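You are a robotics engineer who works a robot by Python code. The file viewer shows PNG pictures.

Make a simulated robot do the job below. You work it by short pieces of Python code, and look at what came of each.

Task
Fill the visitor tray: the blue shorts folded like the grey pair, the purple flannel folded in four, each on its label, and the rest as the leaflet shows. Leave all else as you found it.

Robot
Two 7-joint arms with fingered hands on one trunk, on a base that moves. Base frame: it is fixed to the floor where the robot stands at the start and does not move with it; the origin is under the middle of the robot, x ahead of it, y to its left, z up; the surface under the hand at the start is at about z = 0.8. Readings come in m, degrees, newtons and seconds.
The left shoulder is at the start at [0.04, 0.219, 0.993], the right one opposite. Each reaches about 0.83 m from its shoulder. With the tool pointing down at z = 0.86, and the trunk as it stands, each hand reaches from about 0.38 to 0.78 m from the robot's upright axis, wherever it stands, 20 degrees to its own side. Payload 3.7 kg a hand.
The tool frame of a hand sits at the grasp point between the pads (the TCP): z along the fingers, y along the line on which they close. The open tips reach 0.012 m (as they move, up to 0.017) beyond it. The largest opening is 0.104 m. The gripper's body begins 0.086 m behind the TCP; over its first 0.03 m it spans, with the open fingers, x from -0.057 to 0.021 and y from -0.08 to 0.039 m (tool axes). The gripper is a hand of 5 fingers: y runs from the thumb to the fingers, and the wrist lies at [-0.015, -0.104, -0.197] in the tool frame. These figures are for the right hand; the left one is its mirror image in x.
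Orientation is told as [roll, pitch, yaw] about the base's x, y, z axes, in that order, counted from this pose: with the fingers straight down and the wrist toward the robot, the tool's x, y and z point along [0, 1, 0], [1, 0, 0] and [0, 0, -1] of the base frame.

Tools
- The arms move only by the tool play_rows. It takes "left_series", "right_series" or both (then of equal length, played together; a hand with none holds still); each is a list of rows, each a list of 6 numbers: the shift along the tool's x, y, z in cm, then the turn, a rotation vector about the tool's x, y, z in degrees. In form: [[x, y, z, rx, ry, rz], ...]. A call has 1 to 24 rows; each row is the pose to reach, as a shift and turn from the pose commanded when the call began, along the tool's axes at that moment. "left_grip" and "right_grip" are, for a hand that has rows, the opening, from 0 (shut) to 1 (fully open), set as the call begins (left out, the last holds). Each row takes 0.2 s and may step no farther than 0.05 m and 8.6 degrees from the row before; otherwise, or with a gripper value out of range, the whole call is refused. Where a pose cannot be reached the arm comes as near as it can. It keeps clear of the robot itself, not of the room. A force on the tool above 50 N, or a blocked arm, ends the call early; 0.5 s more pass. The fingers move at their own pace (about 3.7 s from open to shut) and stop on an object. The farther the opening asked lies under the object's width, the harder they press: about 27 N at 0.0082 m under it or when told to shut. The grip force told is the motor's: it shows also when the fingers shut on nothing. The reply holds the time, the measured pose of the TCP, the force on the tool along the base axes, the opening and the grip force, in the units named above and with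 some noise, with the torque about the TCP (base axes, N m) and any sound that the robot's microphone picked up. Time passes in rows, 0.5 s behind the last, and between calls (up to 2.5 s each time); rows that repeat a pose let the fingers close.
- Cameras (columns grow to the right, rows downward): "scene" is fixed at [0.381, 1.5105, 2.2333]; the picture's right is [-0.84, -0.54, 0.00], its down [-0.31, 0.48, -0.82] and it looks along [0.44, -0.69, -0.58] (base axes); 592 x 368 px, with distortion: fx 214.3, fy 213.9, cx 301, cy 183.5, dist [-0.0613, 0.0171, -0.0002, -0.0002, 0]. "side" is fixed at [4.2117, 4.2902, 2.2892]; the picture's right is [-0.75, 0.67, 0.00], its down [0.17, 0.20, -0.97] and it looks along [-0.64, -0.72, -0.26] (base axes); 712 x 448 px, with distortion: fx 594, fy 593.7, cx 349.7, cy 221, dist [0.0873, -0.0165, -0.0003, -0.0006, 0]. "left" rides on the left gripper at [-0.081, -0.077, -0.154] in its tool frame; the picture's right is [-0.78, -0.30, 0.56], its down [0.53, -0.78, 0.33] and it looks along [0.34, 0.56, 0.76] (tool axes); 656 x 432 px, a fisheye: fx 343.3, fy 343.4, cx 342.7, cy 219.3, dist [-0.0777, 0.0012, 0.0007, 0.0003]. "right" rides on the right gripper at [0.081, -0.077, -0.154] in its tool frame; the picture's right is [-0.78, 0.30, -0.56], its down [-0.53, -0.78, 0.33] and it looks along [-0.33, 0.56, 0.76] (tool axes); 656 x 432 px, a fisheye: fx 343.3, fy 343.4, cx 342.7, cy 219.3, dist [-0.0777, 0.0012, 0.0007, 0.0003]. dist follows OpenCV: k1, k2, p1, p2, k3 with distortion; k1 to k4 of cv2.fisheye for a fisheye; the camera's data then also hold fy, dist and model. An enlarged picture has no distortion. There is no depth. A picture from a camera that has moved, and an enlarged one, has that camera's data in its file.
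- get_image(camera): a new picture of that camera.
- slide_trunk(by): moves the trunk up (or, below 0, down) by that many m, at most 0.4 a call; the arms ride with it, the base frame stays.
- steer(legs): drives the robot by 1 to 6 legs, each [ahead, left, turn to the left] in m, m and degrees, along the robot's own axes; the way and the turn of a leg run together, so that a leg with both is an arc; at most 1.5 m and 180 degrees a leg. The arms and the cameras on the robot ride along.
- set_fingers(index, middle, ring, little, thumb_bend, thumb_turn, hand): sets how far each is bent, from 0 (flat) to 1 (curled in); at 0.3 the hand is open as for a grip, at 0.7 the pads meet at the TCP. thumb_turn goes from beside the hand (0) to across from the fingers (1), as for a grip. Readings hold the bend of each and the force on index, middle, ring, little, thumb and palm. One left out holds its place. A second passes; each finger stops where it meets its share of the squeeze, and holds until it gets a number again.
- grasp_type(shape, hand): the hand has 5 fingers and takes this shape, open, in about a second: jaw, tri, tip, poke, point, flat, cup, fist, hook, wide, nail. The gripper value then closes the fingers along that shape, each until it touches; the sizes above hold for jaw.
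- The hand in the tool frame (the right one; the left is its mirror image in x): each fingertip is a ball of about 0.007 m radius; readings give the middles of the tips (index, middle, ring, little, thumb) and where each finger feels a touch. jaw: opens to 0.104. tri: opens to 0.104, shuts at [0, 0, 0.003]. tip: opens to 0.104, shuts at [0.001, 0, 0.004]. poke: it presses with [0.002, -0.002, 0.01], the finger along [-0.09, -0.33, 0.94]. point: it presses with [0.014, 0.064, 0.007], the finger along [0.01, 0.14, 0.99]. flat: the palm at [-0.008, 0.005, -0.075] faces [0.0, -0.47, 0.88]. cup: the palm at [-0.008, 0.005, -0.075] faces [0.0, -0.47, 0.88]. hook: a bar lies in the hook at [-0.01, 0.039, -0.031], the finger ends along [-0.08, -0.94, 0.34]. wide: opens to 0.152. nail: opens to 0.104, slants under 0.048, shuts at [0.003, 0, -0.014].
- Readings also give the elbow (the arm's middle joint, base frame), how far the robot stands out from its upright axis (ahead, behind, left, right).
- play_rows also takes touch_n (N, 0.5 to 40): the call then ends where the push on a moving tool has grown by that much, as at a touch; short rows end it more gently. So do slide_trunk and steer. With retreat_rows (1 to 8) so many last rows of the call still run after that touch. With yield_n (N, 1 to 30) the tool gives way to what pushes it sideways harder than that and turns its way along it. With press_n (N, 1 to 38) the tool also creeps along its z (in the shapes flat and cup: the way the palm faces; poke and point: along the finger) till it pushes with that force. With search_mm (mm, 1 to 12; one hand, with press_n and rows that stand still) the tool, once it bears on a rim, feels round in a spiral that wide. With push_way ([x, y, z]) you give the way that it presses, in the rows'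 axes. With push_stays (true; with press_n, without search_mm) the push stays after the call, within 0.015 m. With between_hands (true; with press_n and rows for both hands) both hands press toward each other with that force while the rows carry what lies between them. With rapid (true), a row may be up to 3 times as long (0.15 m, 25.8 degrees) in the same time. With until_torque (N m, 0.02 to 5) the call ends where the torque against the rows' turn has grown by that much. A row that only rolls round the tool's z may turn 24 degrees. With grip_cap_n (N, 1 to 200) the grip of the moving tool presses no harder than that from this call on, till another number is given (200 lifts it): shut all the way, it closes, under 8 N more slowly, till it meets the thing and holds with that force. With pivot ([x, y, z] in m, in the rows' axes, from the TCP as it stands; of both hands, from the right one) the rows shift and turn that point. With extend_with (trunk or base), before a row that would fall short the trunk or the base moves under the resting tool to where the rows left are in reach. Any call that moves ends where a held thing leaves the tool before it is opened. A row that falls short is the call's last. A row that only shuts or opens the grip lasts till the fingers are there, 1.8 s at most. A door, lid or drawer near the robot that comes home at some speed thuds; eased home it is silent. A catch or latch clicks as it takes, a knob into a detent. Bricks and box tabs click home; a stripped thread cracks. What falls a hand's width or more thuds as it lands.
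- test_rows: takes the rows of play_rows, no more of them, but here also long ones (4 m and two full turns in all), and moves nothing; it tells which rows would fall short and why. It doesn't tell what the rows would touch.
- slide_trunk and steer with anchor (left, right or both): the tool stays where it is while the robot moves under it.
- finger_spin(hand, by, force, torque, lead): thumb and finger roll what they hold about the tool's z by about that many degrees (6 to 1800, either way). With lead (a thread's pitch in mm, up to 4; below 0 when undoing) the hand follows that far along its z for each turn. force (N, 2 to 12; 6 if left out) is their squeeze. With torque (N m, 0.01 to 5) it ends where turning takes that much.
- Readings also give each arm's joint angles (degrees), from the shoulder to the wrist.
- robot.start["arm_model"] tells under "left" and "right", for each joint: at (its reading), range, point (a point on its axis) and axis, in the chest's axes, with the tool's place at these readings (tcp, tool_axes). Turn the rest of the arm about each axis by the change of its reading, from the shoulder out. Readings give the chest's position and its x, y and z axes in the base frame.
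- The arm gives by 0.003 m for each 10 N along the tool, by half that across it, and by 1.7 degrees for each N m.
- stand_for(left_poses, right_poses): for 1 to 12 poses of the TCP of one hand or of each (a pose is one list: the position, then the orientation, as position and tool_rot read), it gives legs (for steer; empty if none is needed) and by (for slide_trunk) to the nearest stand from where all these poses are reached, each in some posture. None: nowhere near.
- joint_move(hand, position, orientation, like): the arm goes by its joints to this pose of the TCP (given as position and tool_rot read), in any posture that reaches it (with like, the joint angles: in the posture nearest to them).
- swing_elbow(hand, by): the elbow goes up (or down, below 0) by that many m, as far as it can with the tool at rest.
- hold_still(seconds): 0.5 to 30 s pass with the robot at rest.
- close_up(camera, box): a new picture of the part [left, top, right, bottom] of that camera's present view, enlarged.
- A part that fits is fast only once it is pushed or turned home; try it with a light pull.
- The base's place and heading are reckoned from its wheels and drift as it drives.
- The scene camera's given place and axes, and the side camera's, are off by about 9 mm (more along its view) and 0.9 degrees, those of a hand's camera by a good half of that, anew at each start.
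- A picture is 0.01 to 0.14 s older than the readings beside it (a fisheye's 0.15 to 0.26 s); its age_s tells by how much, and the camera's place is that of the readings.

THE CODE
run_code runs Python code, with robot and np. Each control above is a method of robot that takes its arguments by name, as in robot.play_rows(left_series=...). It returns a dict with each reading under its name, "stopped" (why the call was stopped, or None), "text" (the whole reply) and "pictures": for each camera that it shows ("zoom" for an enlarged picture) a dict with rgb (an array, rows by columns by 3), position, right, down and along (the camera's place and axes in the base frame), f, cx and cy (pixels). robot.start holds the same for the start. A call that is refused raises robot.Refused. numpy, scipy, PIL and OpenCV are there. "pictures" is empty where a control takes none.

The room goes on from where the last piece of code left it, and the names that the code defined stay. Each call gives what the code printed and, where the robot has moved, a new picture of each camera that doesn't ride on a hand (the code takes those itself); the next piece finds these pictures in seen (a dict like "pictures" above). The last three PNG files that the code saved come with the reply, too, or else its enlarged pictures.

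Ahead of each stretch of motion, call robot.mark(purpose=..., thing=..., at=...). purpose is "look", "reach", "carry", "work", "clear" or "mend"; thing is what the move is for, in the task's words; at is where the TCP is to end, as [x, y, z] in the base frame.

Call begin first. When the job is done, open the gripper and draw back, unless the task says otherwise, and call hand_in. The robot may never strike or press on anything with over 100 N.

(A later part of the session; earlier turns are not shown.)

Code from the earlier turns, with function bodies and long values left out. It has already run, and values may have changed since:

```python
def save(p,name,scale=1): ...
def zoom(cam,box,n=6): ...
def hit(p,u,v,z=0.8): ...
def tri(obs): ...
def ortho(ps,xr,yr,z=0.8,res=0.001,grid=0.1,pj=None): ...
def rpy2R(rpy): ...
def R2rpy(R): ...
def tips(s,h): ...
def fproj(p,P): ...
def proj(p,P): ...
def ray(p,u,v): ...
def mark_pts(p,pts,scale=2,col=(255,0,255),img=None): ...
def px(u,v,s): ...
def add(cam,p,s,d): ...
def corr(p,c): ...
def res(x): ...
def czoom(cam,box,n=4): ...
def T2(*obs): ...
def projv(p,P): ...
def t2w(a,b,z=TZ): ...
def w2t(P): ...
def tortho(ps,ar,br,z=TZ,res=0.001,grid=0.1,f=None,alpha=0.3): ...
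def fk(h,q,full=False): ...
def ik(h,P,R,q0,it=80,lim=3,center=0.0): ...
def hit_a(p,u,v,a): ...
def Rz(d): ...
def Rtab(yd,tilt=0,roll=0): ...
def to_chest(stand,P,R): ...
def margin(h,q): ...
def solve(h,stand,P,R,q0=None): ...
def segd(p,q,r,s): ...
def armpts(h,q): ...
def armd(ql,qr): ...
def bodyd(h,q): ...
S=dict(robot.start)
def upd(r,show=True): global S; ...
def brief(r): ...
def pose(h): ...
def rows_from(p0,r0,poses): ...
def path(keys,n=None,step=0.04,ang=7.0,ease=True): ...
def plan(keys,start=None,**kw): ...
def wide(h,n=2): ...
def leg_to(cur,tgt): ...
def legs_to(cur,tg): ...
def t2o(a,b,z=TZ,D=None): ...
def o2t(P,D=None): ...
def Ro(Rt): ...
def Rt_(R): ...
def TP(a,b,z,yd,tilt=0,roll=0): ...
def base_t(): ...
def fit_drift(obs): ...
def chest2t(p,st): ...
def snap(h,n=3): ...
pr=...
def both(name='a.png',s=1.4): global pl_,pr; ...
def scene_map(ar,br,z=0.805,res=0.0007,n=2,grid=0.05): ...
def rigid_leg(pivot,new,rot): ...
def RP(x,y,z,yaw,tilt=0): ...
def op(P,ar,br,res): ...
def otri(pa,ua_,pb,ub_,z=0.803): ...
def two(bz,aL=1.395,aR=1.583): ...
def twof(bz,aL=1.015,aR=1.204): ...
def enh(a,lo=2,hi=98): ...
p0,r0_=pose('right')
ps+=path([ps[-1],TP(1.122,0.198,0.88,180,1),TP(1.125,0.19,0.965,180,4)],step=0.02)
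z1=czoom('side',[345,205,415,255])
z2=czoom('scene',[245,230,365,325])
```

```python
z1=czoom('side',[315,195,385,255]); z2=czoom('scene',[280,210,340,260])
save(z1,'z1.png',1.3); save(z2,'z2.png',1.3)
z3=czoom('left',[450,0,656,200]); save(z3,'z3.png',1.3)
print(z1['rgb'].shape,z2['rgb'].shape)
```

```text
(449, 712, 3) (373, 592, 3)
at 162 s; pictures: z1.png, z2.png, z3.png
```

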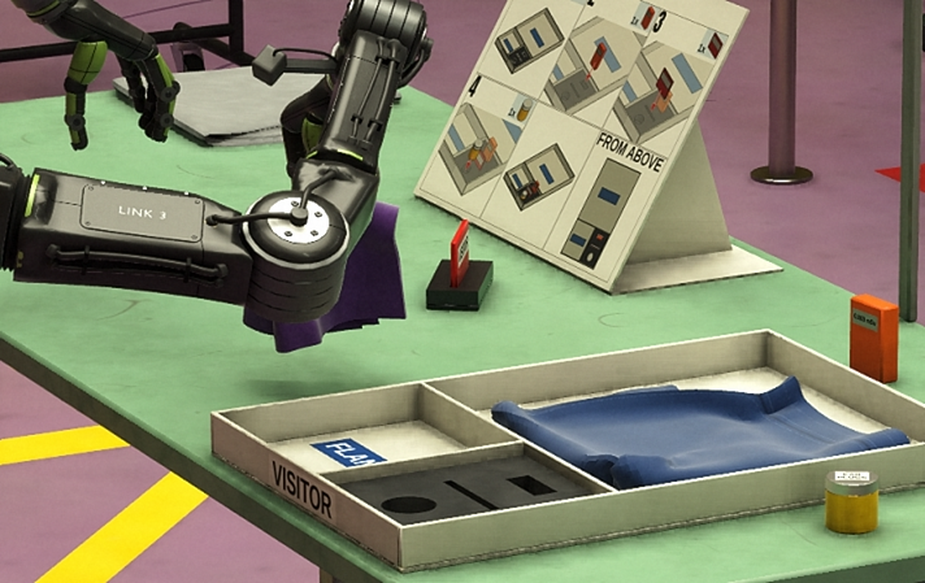

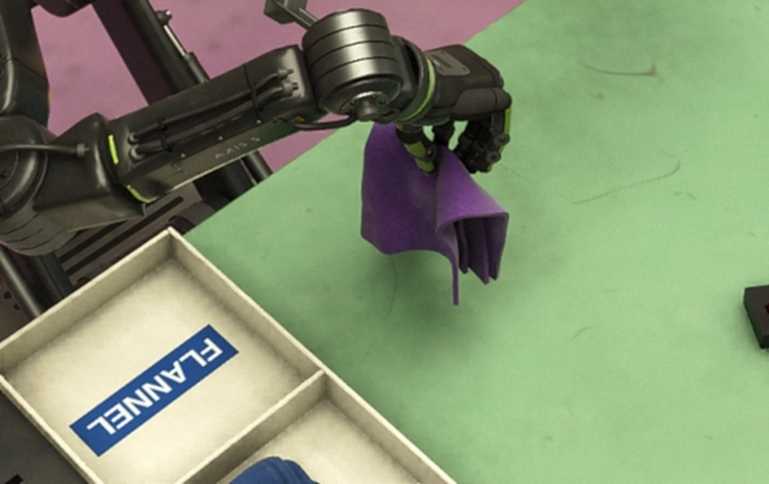

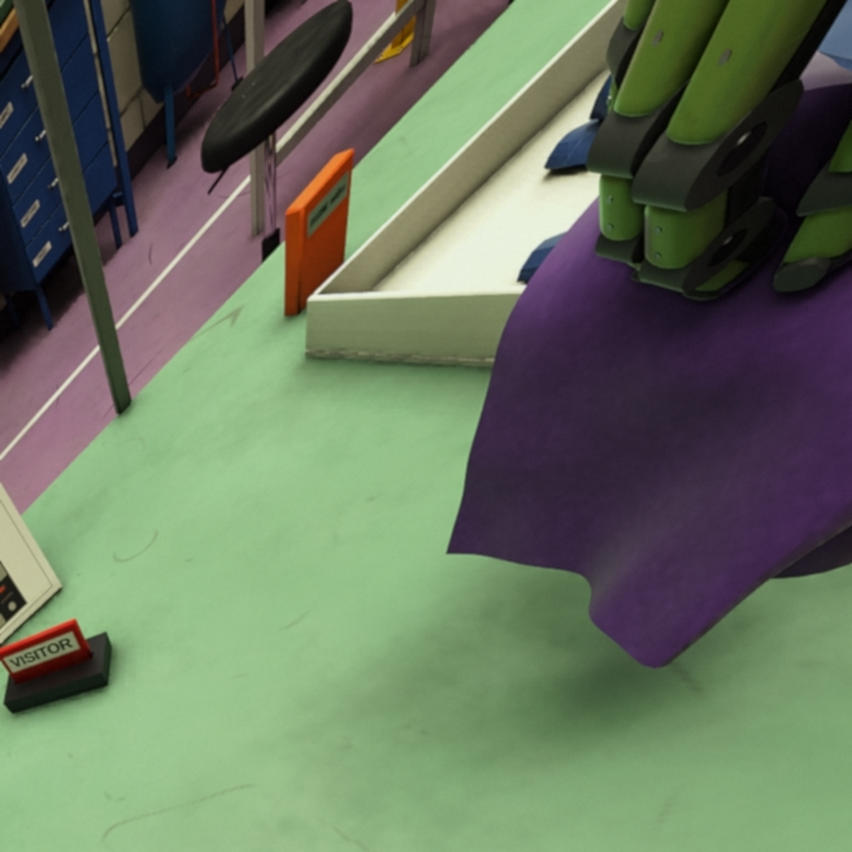

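```python
keys=[TP(1.22,0.13,0.958,180,10),TP(1.32,0.115,0.928,180,20),TP(1.39,0.115,0.89,180,22)]
kw=plan({'right':keys},step=0.025,ang=5)
print(len(kw['right_series']))
print(robot.test_rows(**kw)['text'][:600])
robot.mark(purpose='carry',thing='purple flannel',at=[float(v) for v in TP(1.45,0.115,0.83,180,15)[0]])
r=upd(robot.play_rows(**kw))
print({k:v for k,v in S.items() if 'elbow' in k})
z1=czoom('side',[325,200,395,255]); z2=czoom('scene',[260,215,330,275])
save(z1,'z1.png',1.3); save(z2,'z2.png',1.3)
both('a.png')
```

```text
14
every row is in reach
right fingertips at the last pose, as now bent (base frame): [[1.086, 0.71, 0.886], [1.068, 0.713, 0.885], [1.053, 0.719, 0.889], [1.04, 0.728, 0.901], [1.085, 0.73, 0.879]]
t 166.2 stopped: None base [1.3908, 0.3023, 163.5] chest z 1.0619
  left [0.8886, 0.155, 0.9695] [-0.1, -0.1, 163.5] F [0.1, 0.1, -0.1] gap 0.0635 gf 0.0 [0.1, 0.1, 0.1, 0.1, 0.1, 0.1] q [108.5, 72.3, -88.7, 124.5, 76.0, -79.7, 53.4]
  right [1.0801, 0.7125, 0.8892] [0.3, -22.0, -106.6] F [-0.1, 0.0, -0.4] gap 0.0 gf 27.1 [0.1, 0.0, 0.0, 0.1, 0.0, 0.0] q [43.3, 68.0, -32.7, 87.9, 131.0, -87.8, -74.6]
   ["right joints allow a turn about the tool's z of: [230.0, -110.0]"]
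{'left_elbow': [1.0989, -0.1518, 1.0999], 'right_elbow': [1.3981, 0.828, 0.9801]}
at 166 s; pictures: scene, side, z1.png, z2.png, a.png
```

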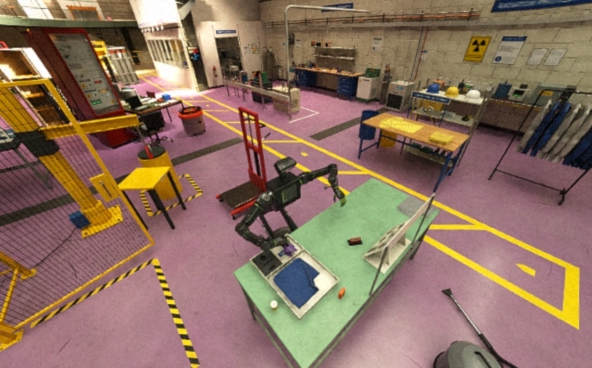

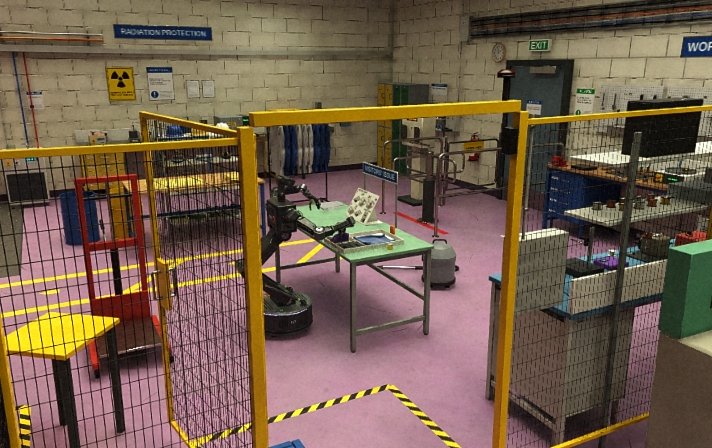

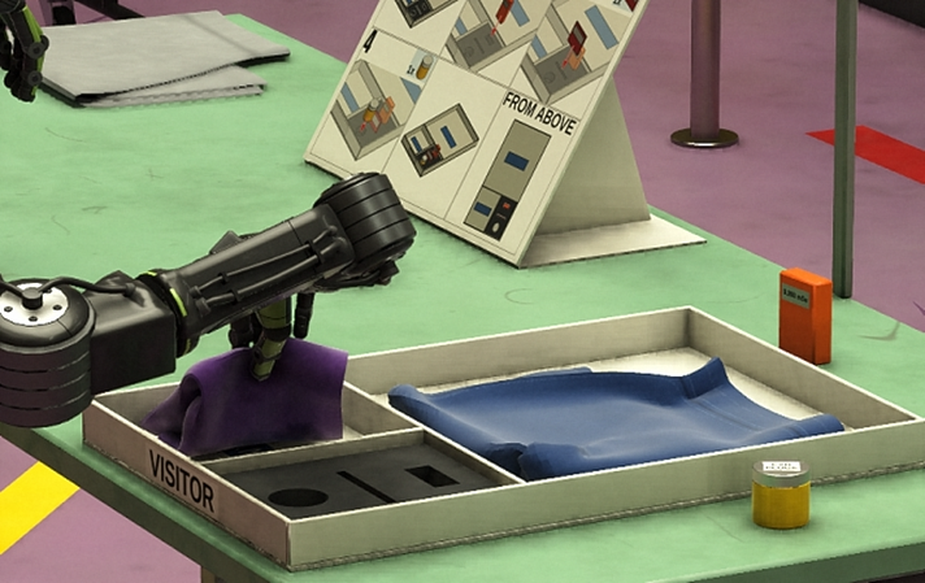

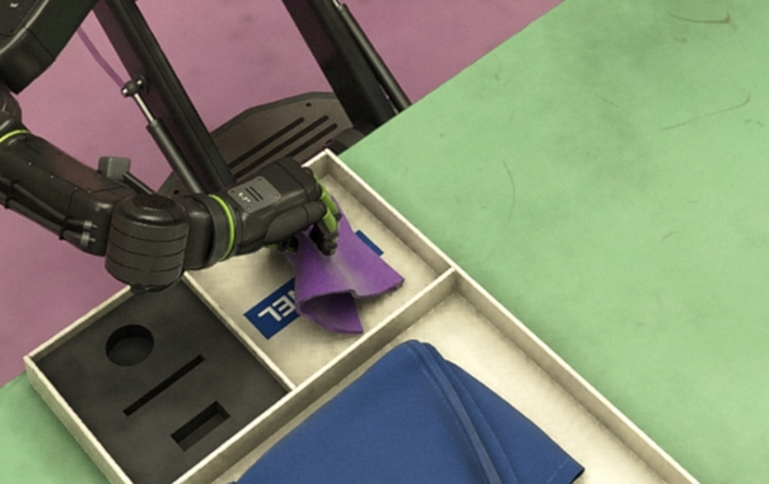

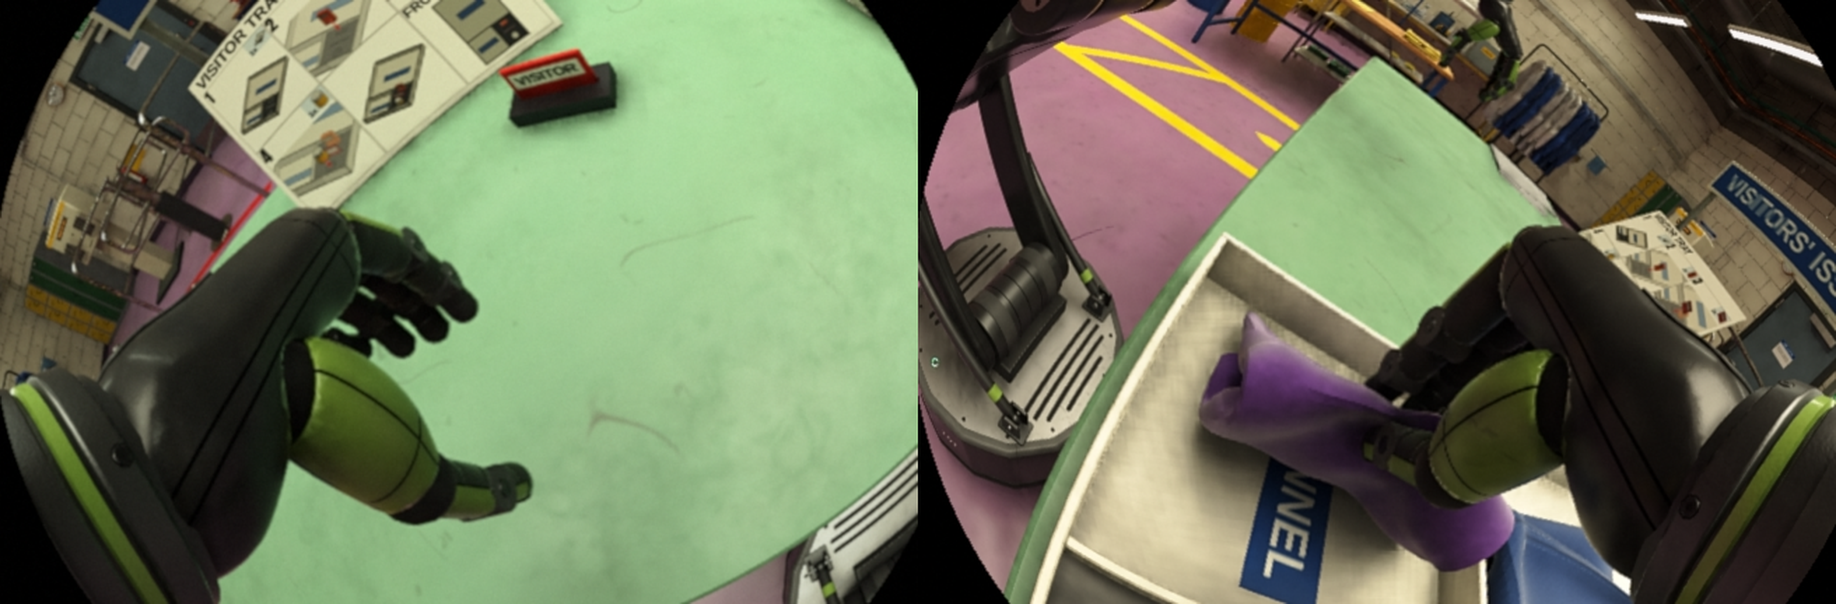

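```python
m=scene_map((1.22,1.55),(-0.03,0.27),z=0.805,res=0.0005,n=3)
m2=tortho([pr],(1.22,1.55),(-0.03,0.27),z=0.805,res=0.0005,grid=0.05,f=t2o)
save(np.concatenate([m,m2],1),'m.png')
print(tips(S,'right'))
print([o2t(np.array(t)) for t in tips(S,'right')])
```

```text
[[1.0849 0.7072 0.8865]
 [1.0663 0.7128 0.8855]
 [1.0528 0.7186 0.8892]
 [1.0396 0.7278 0.9011]
 [1.0838 0.7285 0.8802]]
[array([1.3861, 0.1088, 0.8865]), array([1.3862, 0.1282, 0.8855]), array([1.3879, 0.1429, 0.8892]), array([1.393 , 0.1581, 0.9011]), array([1.4063, 0.1159, 0.8802])]
at 166 s; pictures: m.png
```

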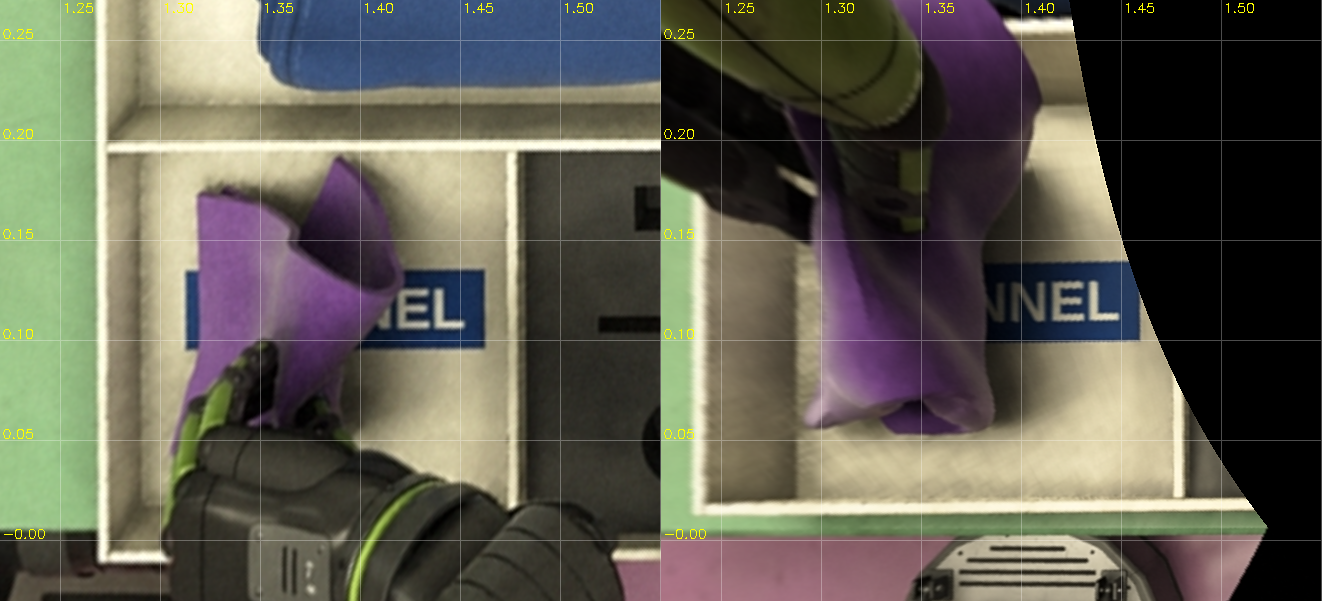

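```python
keys=[TP(1.365,0.115,0.945,180,18),TP(1.28,0.115,0.975,180,14),TP(1.18,0.113,0.965,180,14),TP(1.175,0.113,0.935,180,18),TP(1.22,0.113,0.897,180,24),TP(1.29,0.113,0.884,180,26),TP(1.345,0.113,0.868,180,26)]
kw=plan({'right':keys},step=0.025,ang=5)
print(len(kw['right_series']))
t=robot.test_rows(**kw)['text'];print(t[:600])
if t.startswith('every row'):
    robot.mark(purpose='mend',thing='purple flannel',at=[float(v) for v in keys[-1][0]])
    r=upd(robot.play_rows(**kw))
    print({k:v for k,v in S.items() if 'elbow' in k})
    z1=czoom('side',[325,200,395,255]); z2=czoom('scene',[260,215,330,275])
    save(z1,'z1.png',1.3); save(z2,'z2.png',1.3)
    both('a.png')
```

```text
21
every row is in reach
right fingertips at the last pose, as now bent (base frame): [[1.075, 0.664, 0.865], [1.056, 0.669, 0.865], [1.042, 0.675, 0.868], [1.03, 0.685, 0.879], [1.073, 0.685, 0.857]]
t 170.8 stopped: None base [1.3908, 0.3023, 163.5] chest z 1.0625
  left [0.8887, 0.1549, 0.9695] [-0.1, -0.1, 163.5] F [-0.3, 0.2, -0.1] gap 0.0635 gf 0.0 [0.0, 0.1, 0.0, 0.0, 0.1, 0.1] q [108.4, 72.3, -88.7, 124.6, 75.9, -79.6, 53.5]
  right [1.0695, 0.6684, 0.8683] [-0.3, -26.1, -106.5] F [-0.4, -0.1, -0.2] gap 0.0 gf 26.9 [0.0, 0.0, 0.1, 0.1, 0.0, 0.1] q [36.6, 65.0, -30.3, 93.1, 130.8, -80.6, -74.5]
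   ["right joints allow a turn about the tool's z of: [220.0, -120.0]"]
{'left_elbow': [1.0989, -0.1518, 1.0999], 'right_elbow': [1.3971, 0.8212, 0.9578]}
at 171 s; pictures: scene, side, z1.png, z2.png, a.png
```

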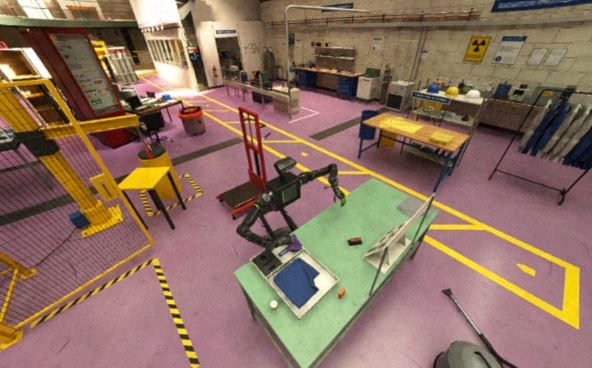

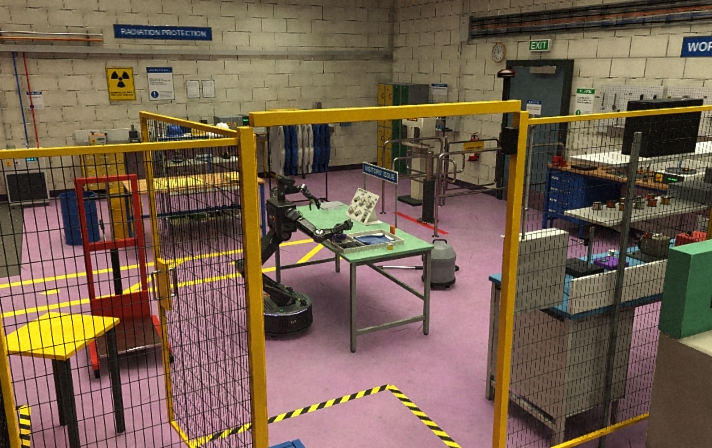

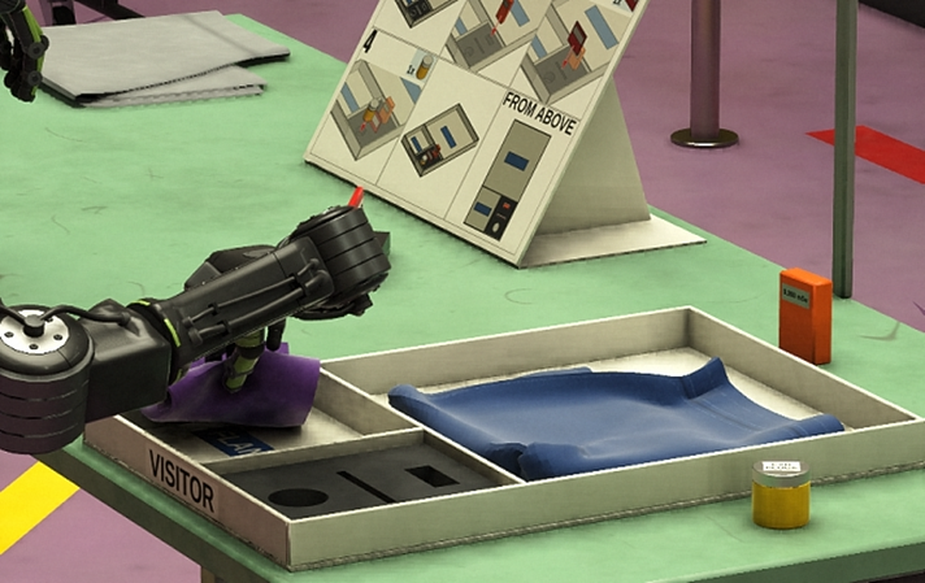

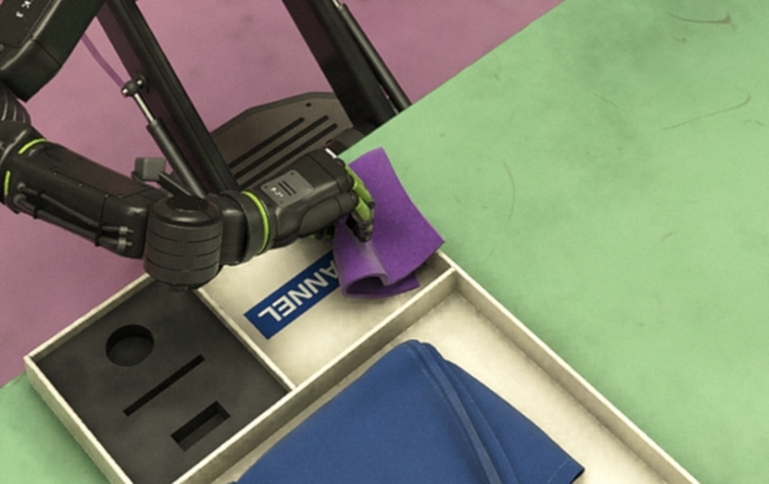

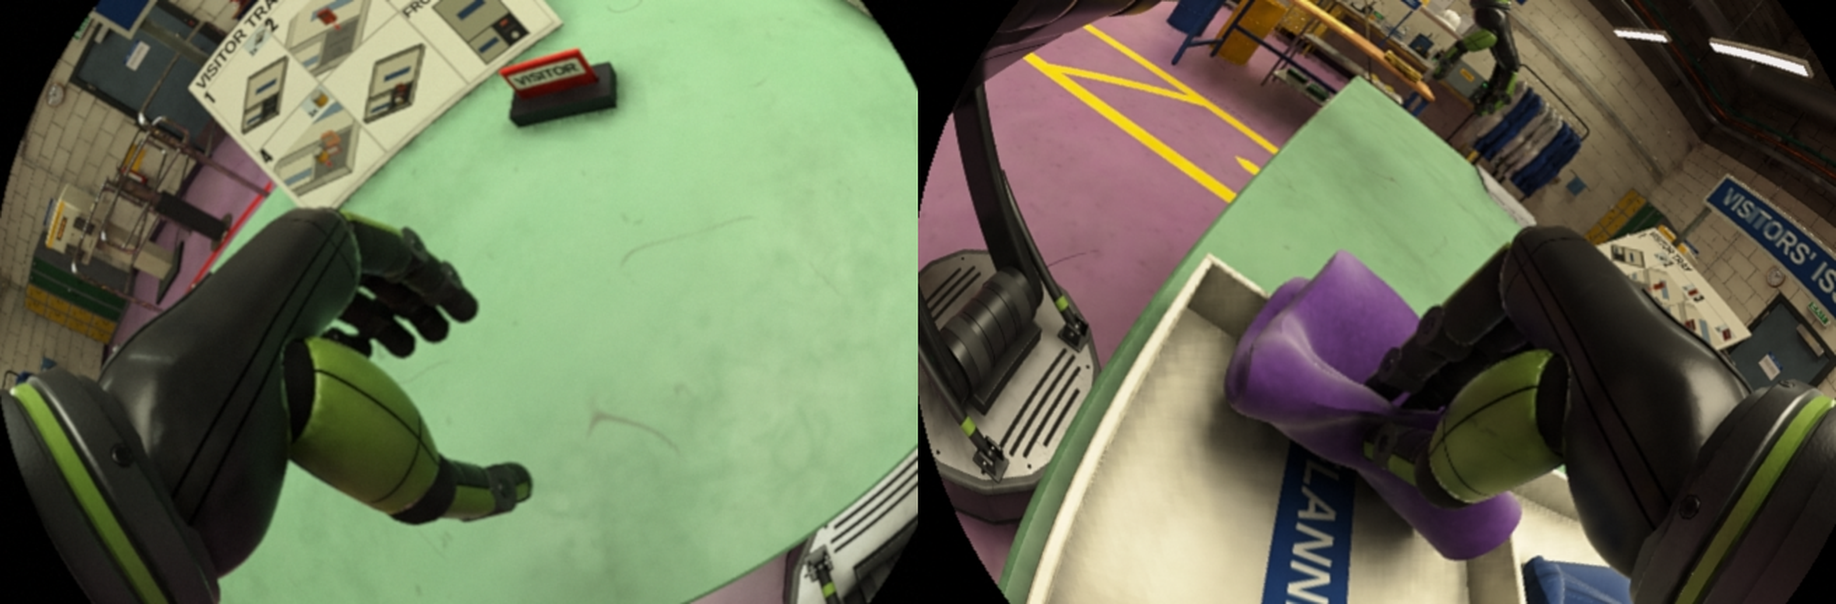

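```python
keys=[TP(1.395,0.114,0.855,180,20),TP(1.436,0.115,0.845,180,10),TP(1.437,0.115,0.831,180,4)]
kw=plan({'right':keys},step=0.016,ang=4)
print(len(kw['right_series']))
t=robot.test_rows(**kw)['text'];print(t[:600])
if t.startswith('every row'):
    robot.mark(purpose='carry',thing='purple flannel',at=[float(v) for v in keys[-1][0]])
    r=upd(robot.play_rows(**kw))
    print({k:v for k,v in S.items() if 'elbow' in k})
    z1=czoom('side',[325,200,395,255]); z2=czoom('scene',[260,215,330,275])
    save(z1,'z1.png',1.3); save(z2,'z2.png',1.3)
    both('a.png')
```

```text
9
every row is in reach
right fingertips at the last pose, as now bent (base frame): [[1.099, 0.755, 0.827], [1.08, 0.76, 0.825], [1.066, 0.764, 0.83], [1.052, 0.77, 0.843], [1.098, 0.776, 0.827]]
t 173.4 stopped: None base [1.3908, 0.3023, 163.5] chest z 1.0631
  left [0.889, 0.1548, 0.9697] [-0.1, -0.1, 163.5] F [0.0, 0.3, 0.2] gap 0.0635 gf 0.1 [0.0, 0.0, 0.0, 0.0, 0.0, 0.0] q [108.4, 72.4, -88.7, 124.6, 75.8, -79.6, 53.5]
  right [1.0933, 0.7582, 0.8324] [0.1, -3.9, -106.2] F [0.7, 1.1, 4.0] gap 0.0 gf 26.9 [0.0, 0.1, 0.0, 0.0, 0.0, 0.1] q [43.8, 68.4, -36.1, 88.2, 114.2, -89.8, -76.0]
   ["right joints allow a turn about the tool's z of: [220.0, -110.0]"]
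{'left_elbow': [1.0989, -0.1518, 1.0999], 'right_elbow': [1.399, 0.8281, 0.9829]}
at 173 s; pictures: scene, side, z1.png, z2.png, a.png
```

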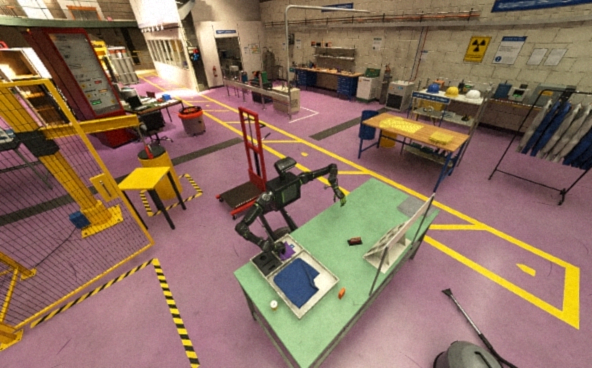

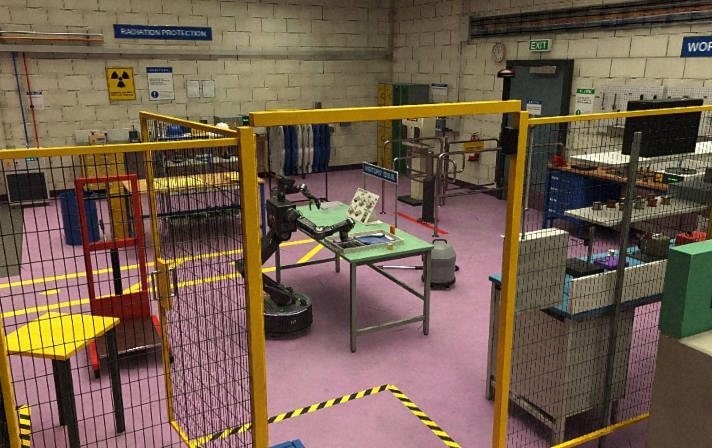

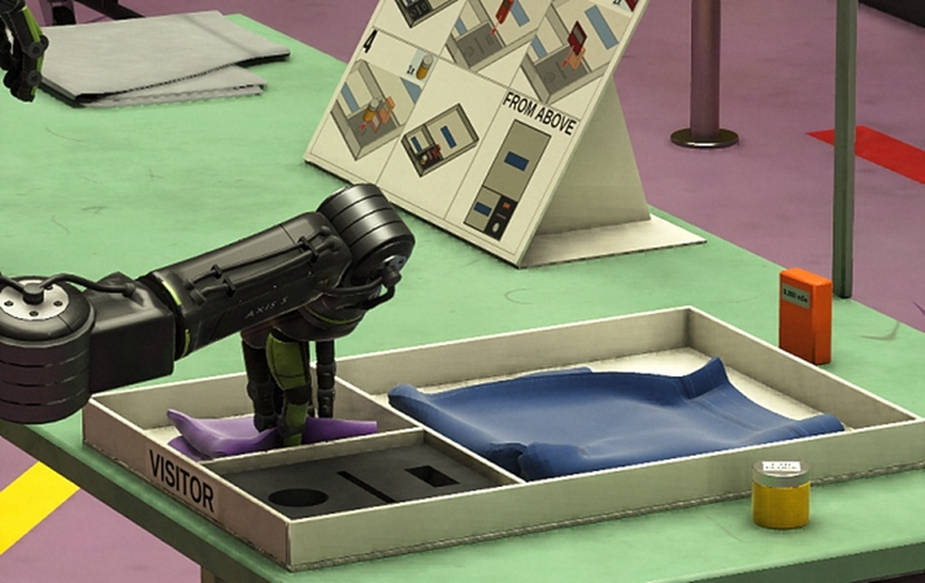

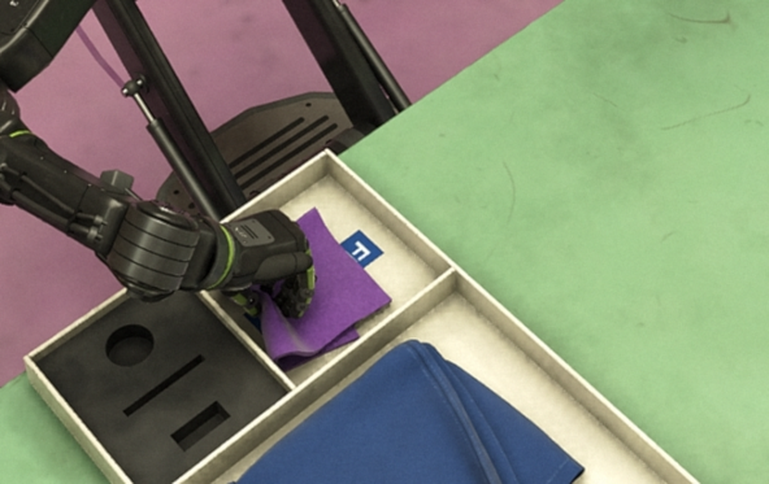

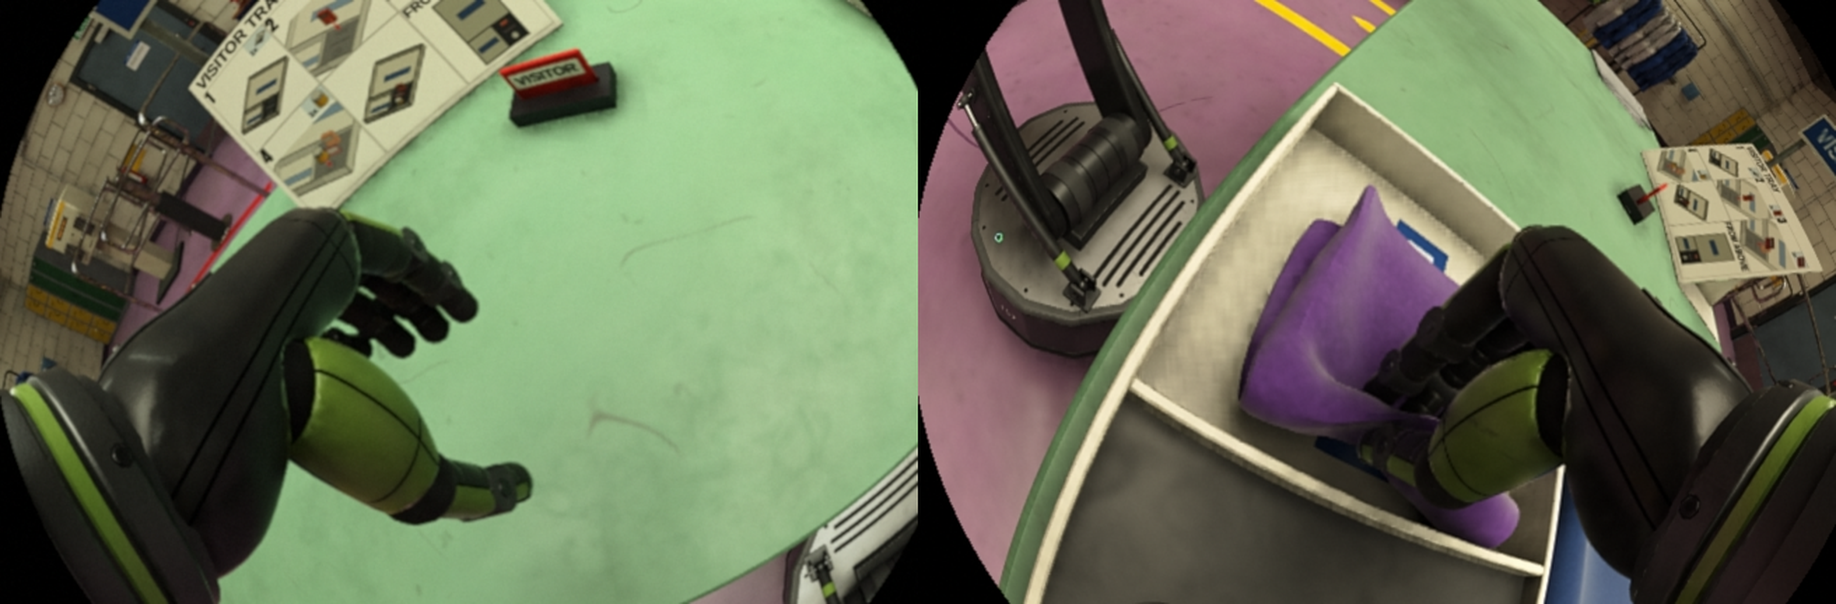

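```python
m=scene_map((1.22,1.55),(-0.03,0.27),z=0.808,res=0.0005,n=3)
m2=tortho([pr],(1.22,1.55),(-0.03,0.27),z=0.808,res=0.0005,grid=0.05,f=t2o)
save(np.concatenate([m,m2],1),'m.png')
save(czoom('scene',[275,238,305,262]),'z2.png',1.5)
save(czoom('side',[330,228,360,248]),'z1.png',1.3)
print([o2t(np.array(t)) for t in tips(S,'right')])
```

```text
[array([1.4367, 0.1088, 0.8296]), array([1.4358, 0.1293, 0.828 ]), array([1.4363, 0.1434, 0.8316]), array([1.4364, 0.1584, 0.8448]), array([1.4575, 0.1163, 0.8286])]
at 173 s; pictures: m.png, z2.png, z1.png
```

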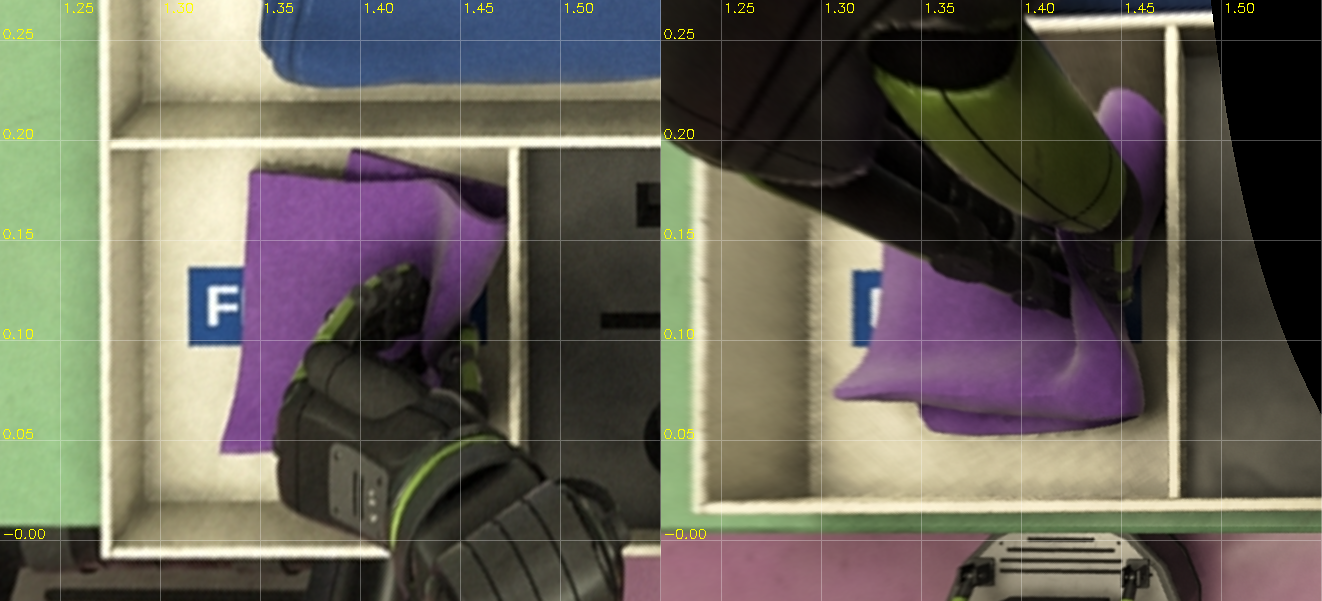

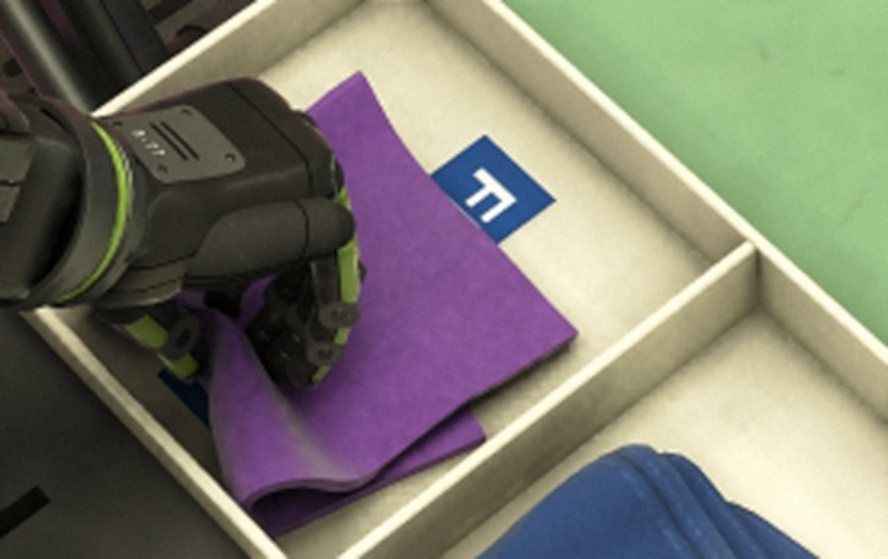

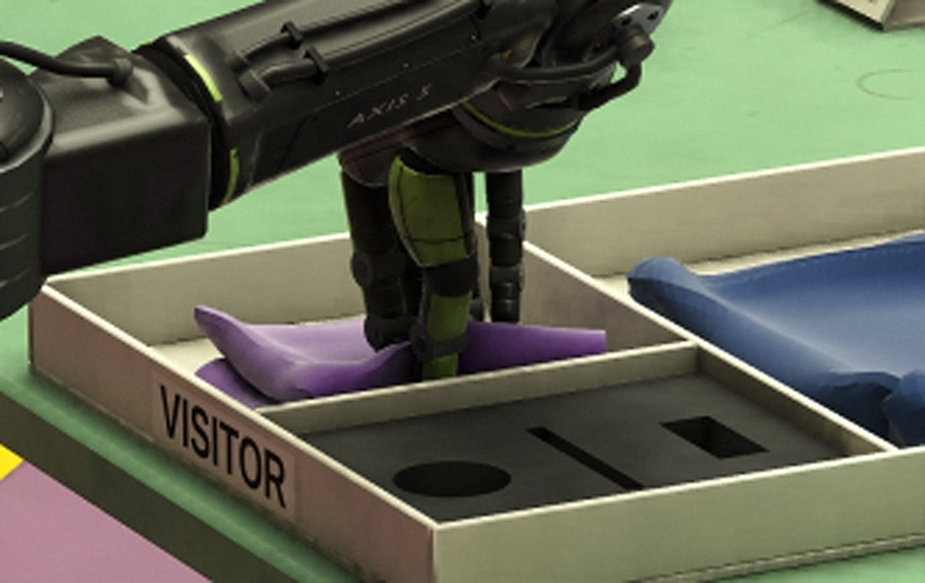

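```python
p,R=pose('right')
d=t2o(1.405,0.113,0.8)-t2o(1.437,0.115,0.8)
keys=[(p+d*0.15+np.array([0,0,0.0015]),R),(p+d+np.array([0,0,0.0015]),R)]
kw=plan({'right':keys},step=0.008,ang=4)
print(len(kw['right_series']))
robot.mark(purpose='carry',thing='purple flannel',at=[float(v) for v in keys[-1][0]])
r=upd(robot.play_rows(**kw))
both('a.png')
m=scene_map((1.22,1.55),(-0.03,0.27),z=0.808,res=0.0005,n=3)
m2=tortho([pr],(1.22,1.55),(-0.03,0.27),z=0.808,res=0.0005,grid=0.05,f=t2o)
save(np.concatenate([m,m2],1),'m.png')
save(czoom('scene',[275,238,305,262]),'z2.png',1.5)
save(czoom('side',[330,228,360,248]),'z1.png',1.3)
```

```text
6
t 174.8 stopped: None base [1.3908, 0.3023, 163.5] chest z 1.0631
  left [0.8888, 0.1549, 0.9696] [-0.1, -0.1, 163.5] F [-0.2, 0.1, 0.2] gap 0.0635 gf 0.1 [0.1, 0.0, 0.0, 0.0, 0.0, 0.0] q [108.4, 72.4, -88.7, 124.6, 75.8, -79.6, 53.5]
  right [1.086, 0.7268, 0.8335] [0.1, -3.9, -106.2] F [0.0, 1.1, 2.4] gap 0.0 gf 27.1 [0.1, 0.0, 0.0, 0.0, 0.0, 0.0] q [43.6, 67.1, -36.4, 93.5, 112.9, -87.1, -70.8]
   ["right joints allow a turn about the tool's z of: [210.0, -120.0]"]
at 175 s; pictures: scene, side, m.png, z2.png, z1.png
```

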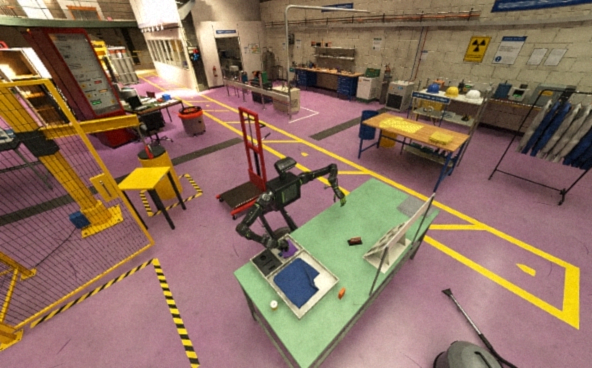

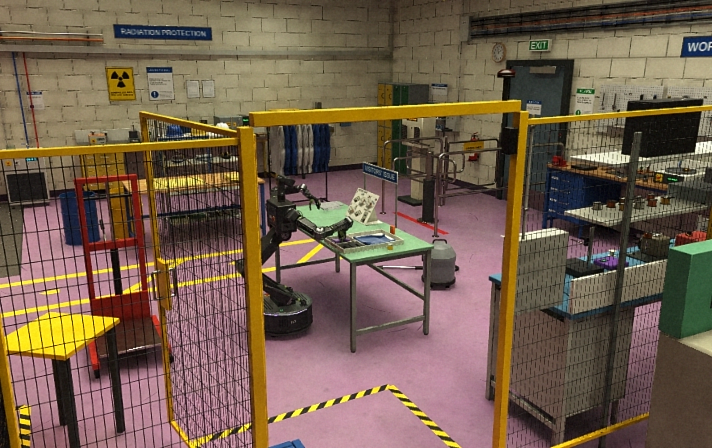

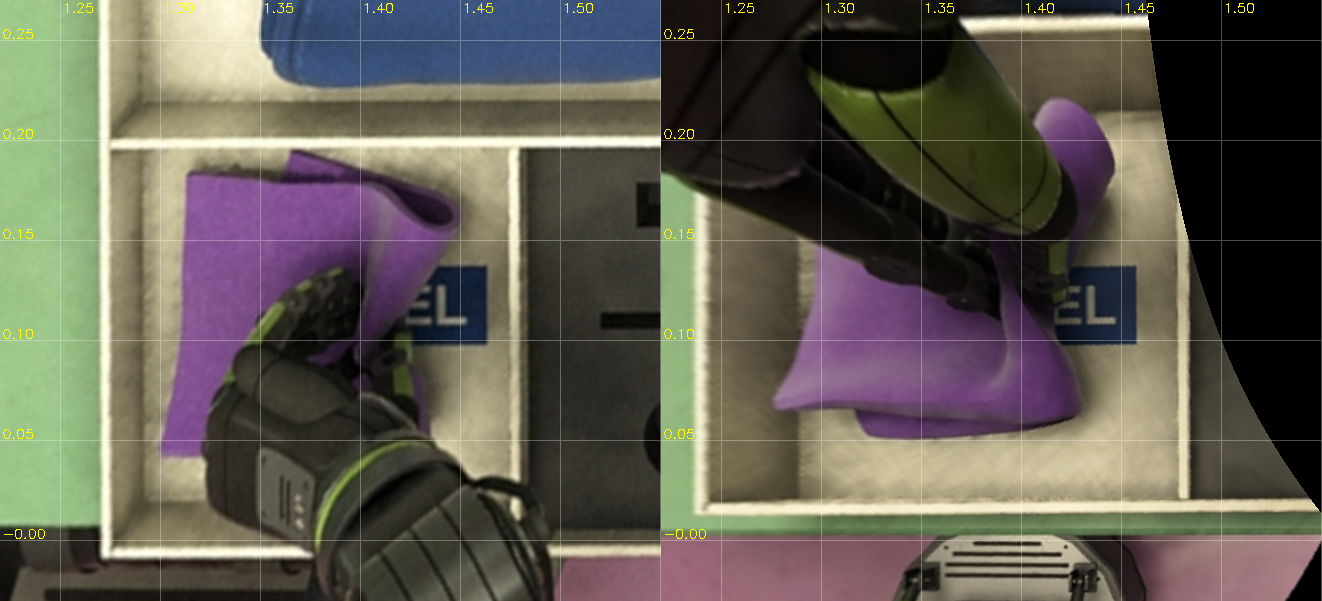

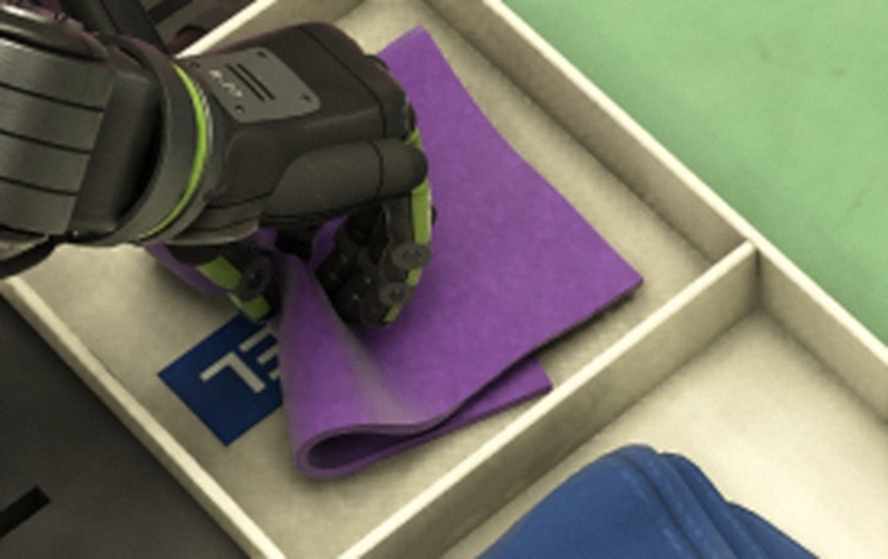

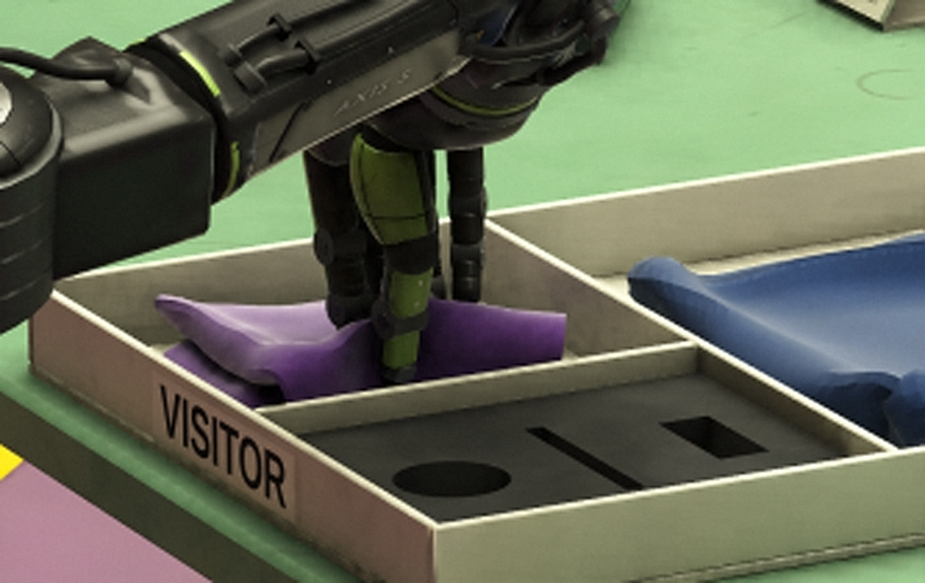

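```python
p,R=pose('right')
z=p[2]-0.0005
keys=[TP(1.38,0.113,z,186,4),TP(1.358,0.112,z,190,4)]
kw=plan({'right':keys},step=0.009,ang=3)
print(len(kw['right_series']))
t=robot.test_rows(**kw)['text'];print(t[:600])
if t.startswith('every row'):
    robot.mark(purpose='work',thing='purple flannel',at=[float(v) for v in keys[-1][0]])
    r=upd(robot.play_rows(**kw))
    both('a.png')
    m=scene_map((1.22,1.55),(-0.03,0.27),z=0.808,res=0.0005,n=3)
    m2=tortho([pr],(1.22,1.55),(-0.03,0.27),z=0.808,res=0.0005,grid=0.05,f=t2o)
    save(np.concatenate([m,m2],1),'m.png')
    save(czoom('scene',[275,238,305,262]),'z2.png',1.5)
    save(czoom('side',[330,228,360,248]),'z1.png',1.3)
```

```text
7
every row is in reach
right fingertips at the last pose, as now bent (base frame): [[1.08, 0.681, 0.829], [1.061, 0.682, 0.827], [1.046, 0.684, 0.831], [1.031, 0.686, 0.844], [1.075, 0.701, 0.828]]
t 176.7 stopped: None base [1.3908, 0.3023, 163.5] chest z 1.0631
  left [0.8886, 0.1548, 0.9695] [-0.1, -0.1, 163.5] F [-0.1, 0.1, -0.1] gap 0.0635 gf 0.0 [0.0, 0.0, 0.0, 0.1, 0.0, 0.0] q [108.4, 72.4, -88.7, 124.6, 75.8, -79.6, 53.5]
  right [1.0739, 0.6815, 0.8329] [0.2, -4.0, -96.5] F [0.0, 1.5, 2.5] gap 0.0 gf 26.8 [0.1, 0.0, 0.0, 0.0, 0.0, 0.1] q [47.4, 60.0, -38.8, 95.1, 110.6, -91.7, -70.8]
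   ["right joints allow a turn about the tool's z of: [210.0, -120.0]"]
at 177 s; pictures: scene, side, m.png, z2.png, z1.png
```

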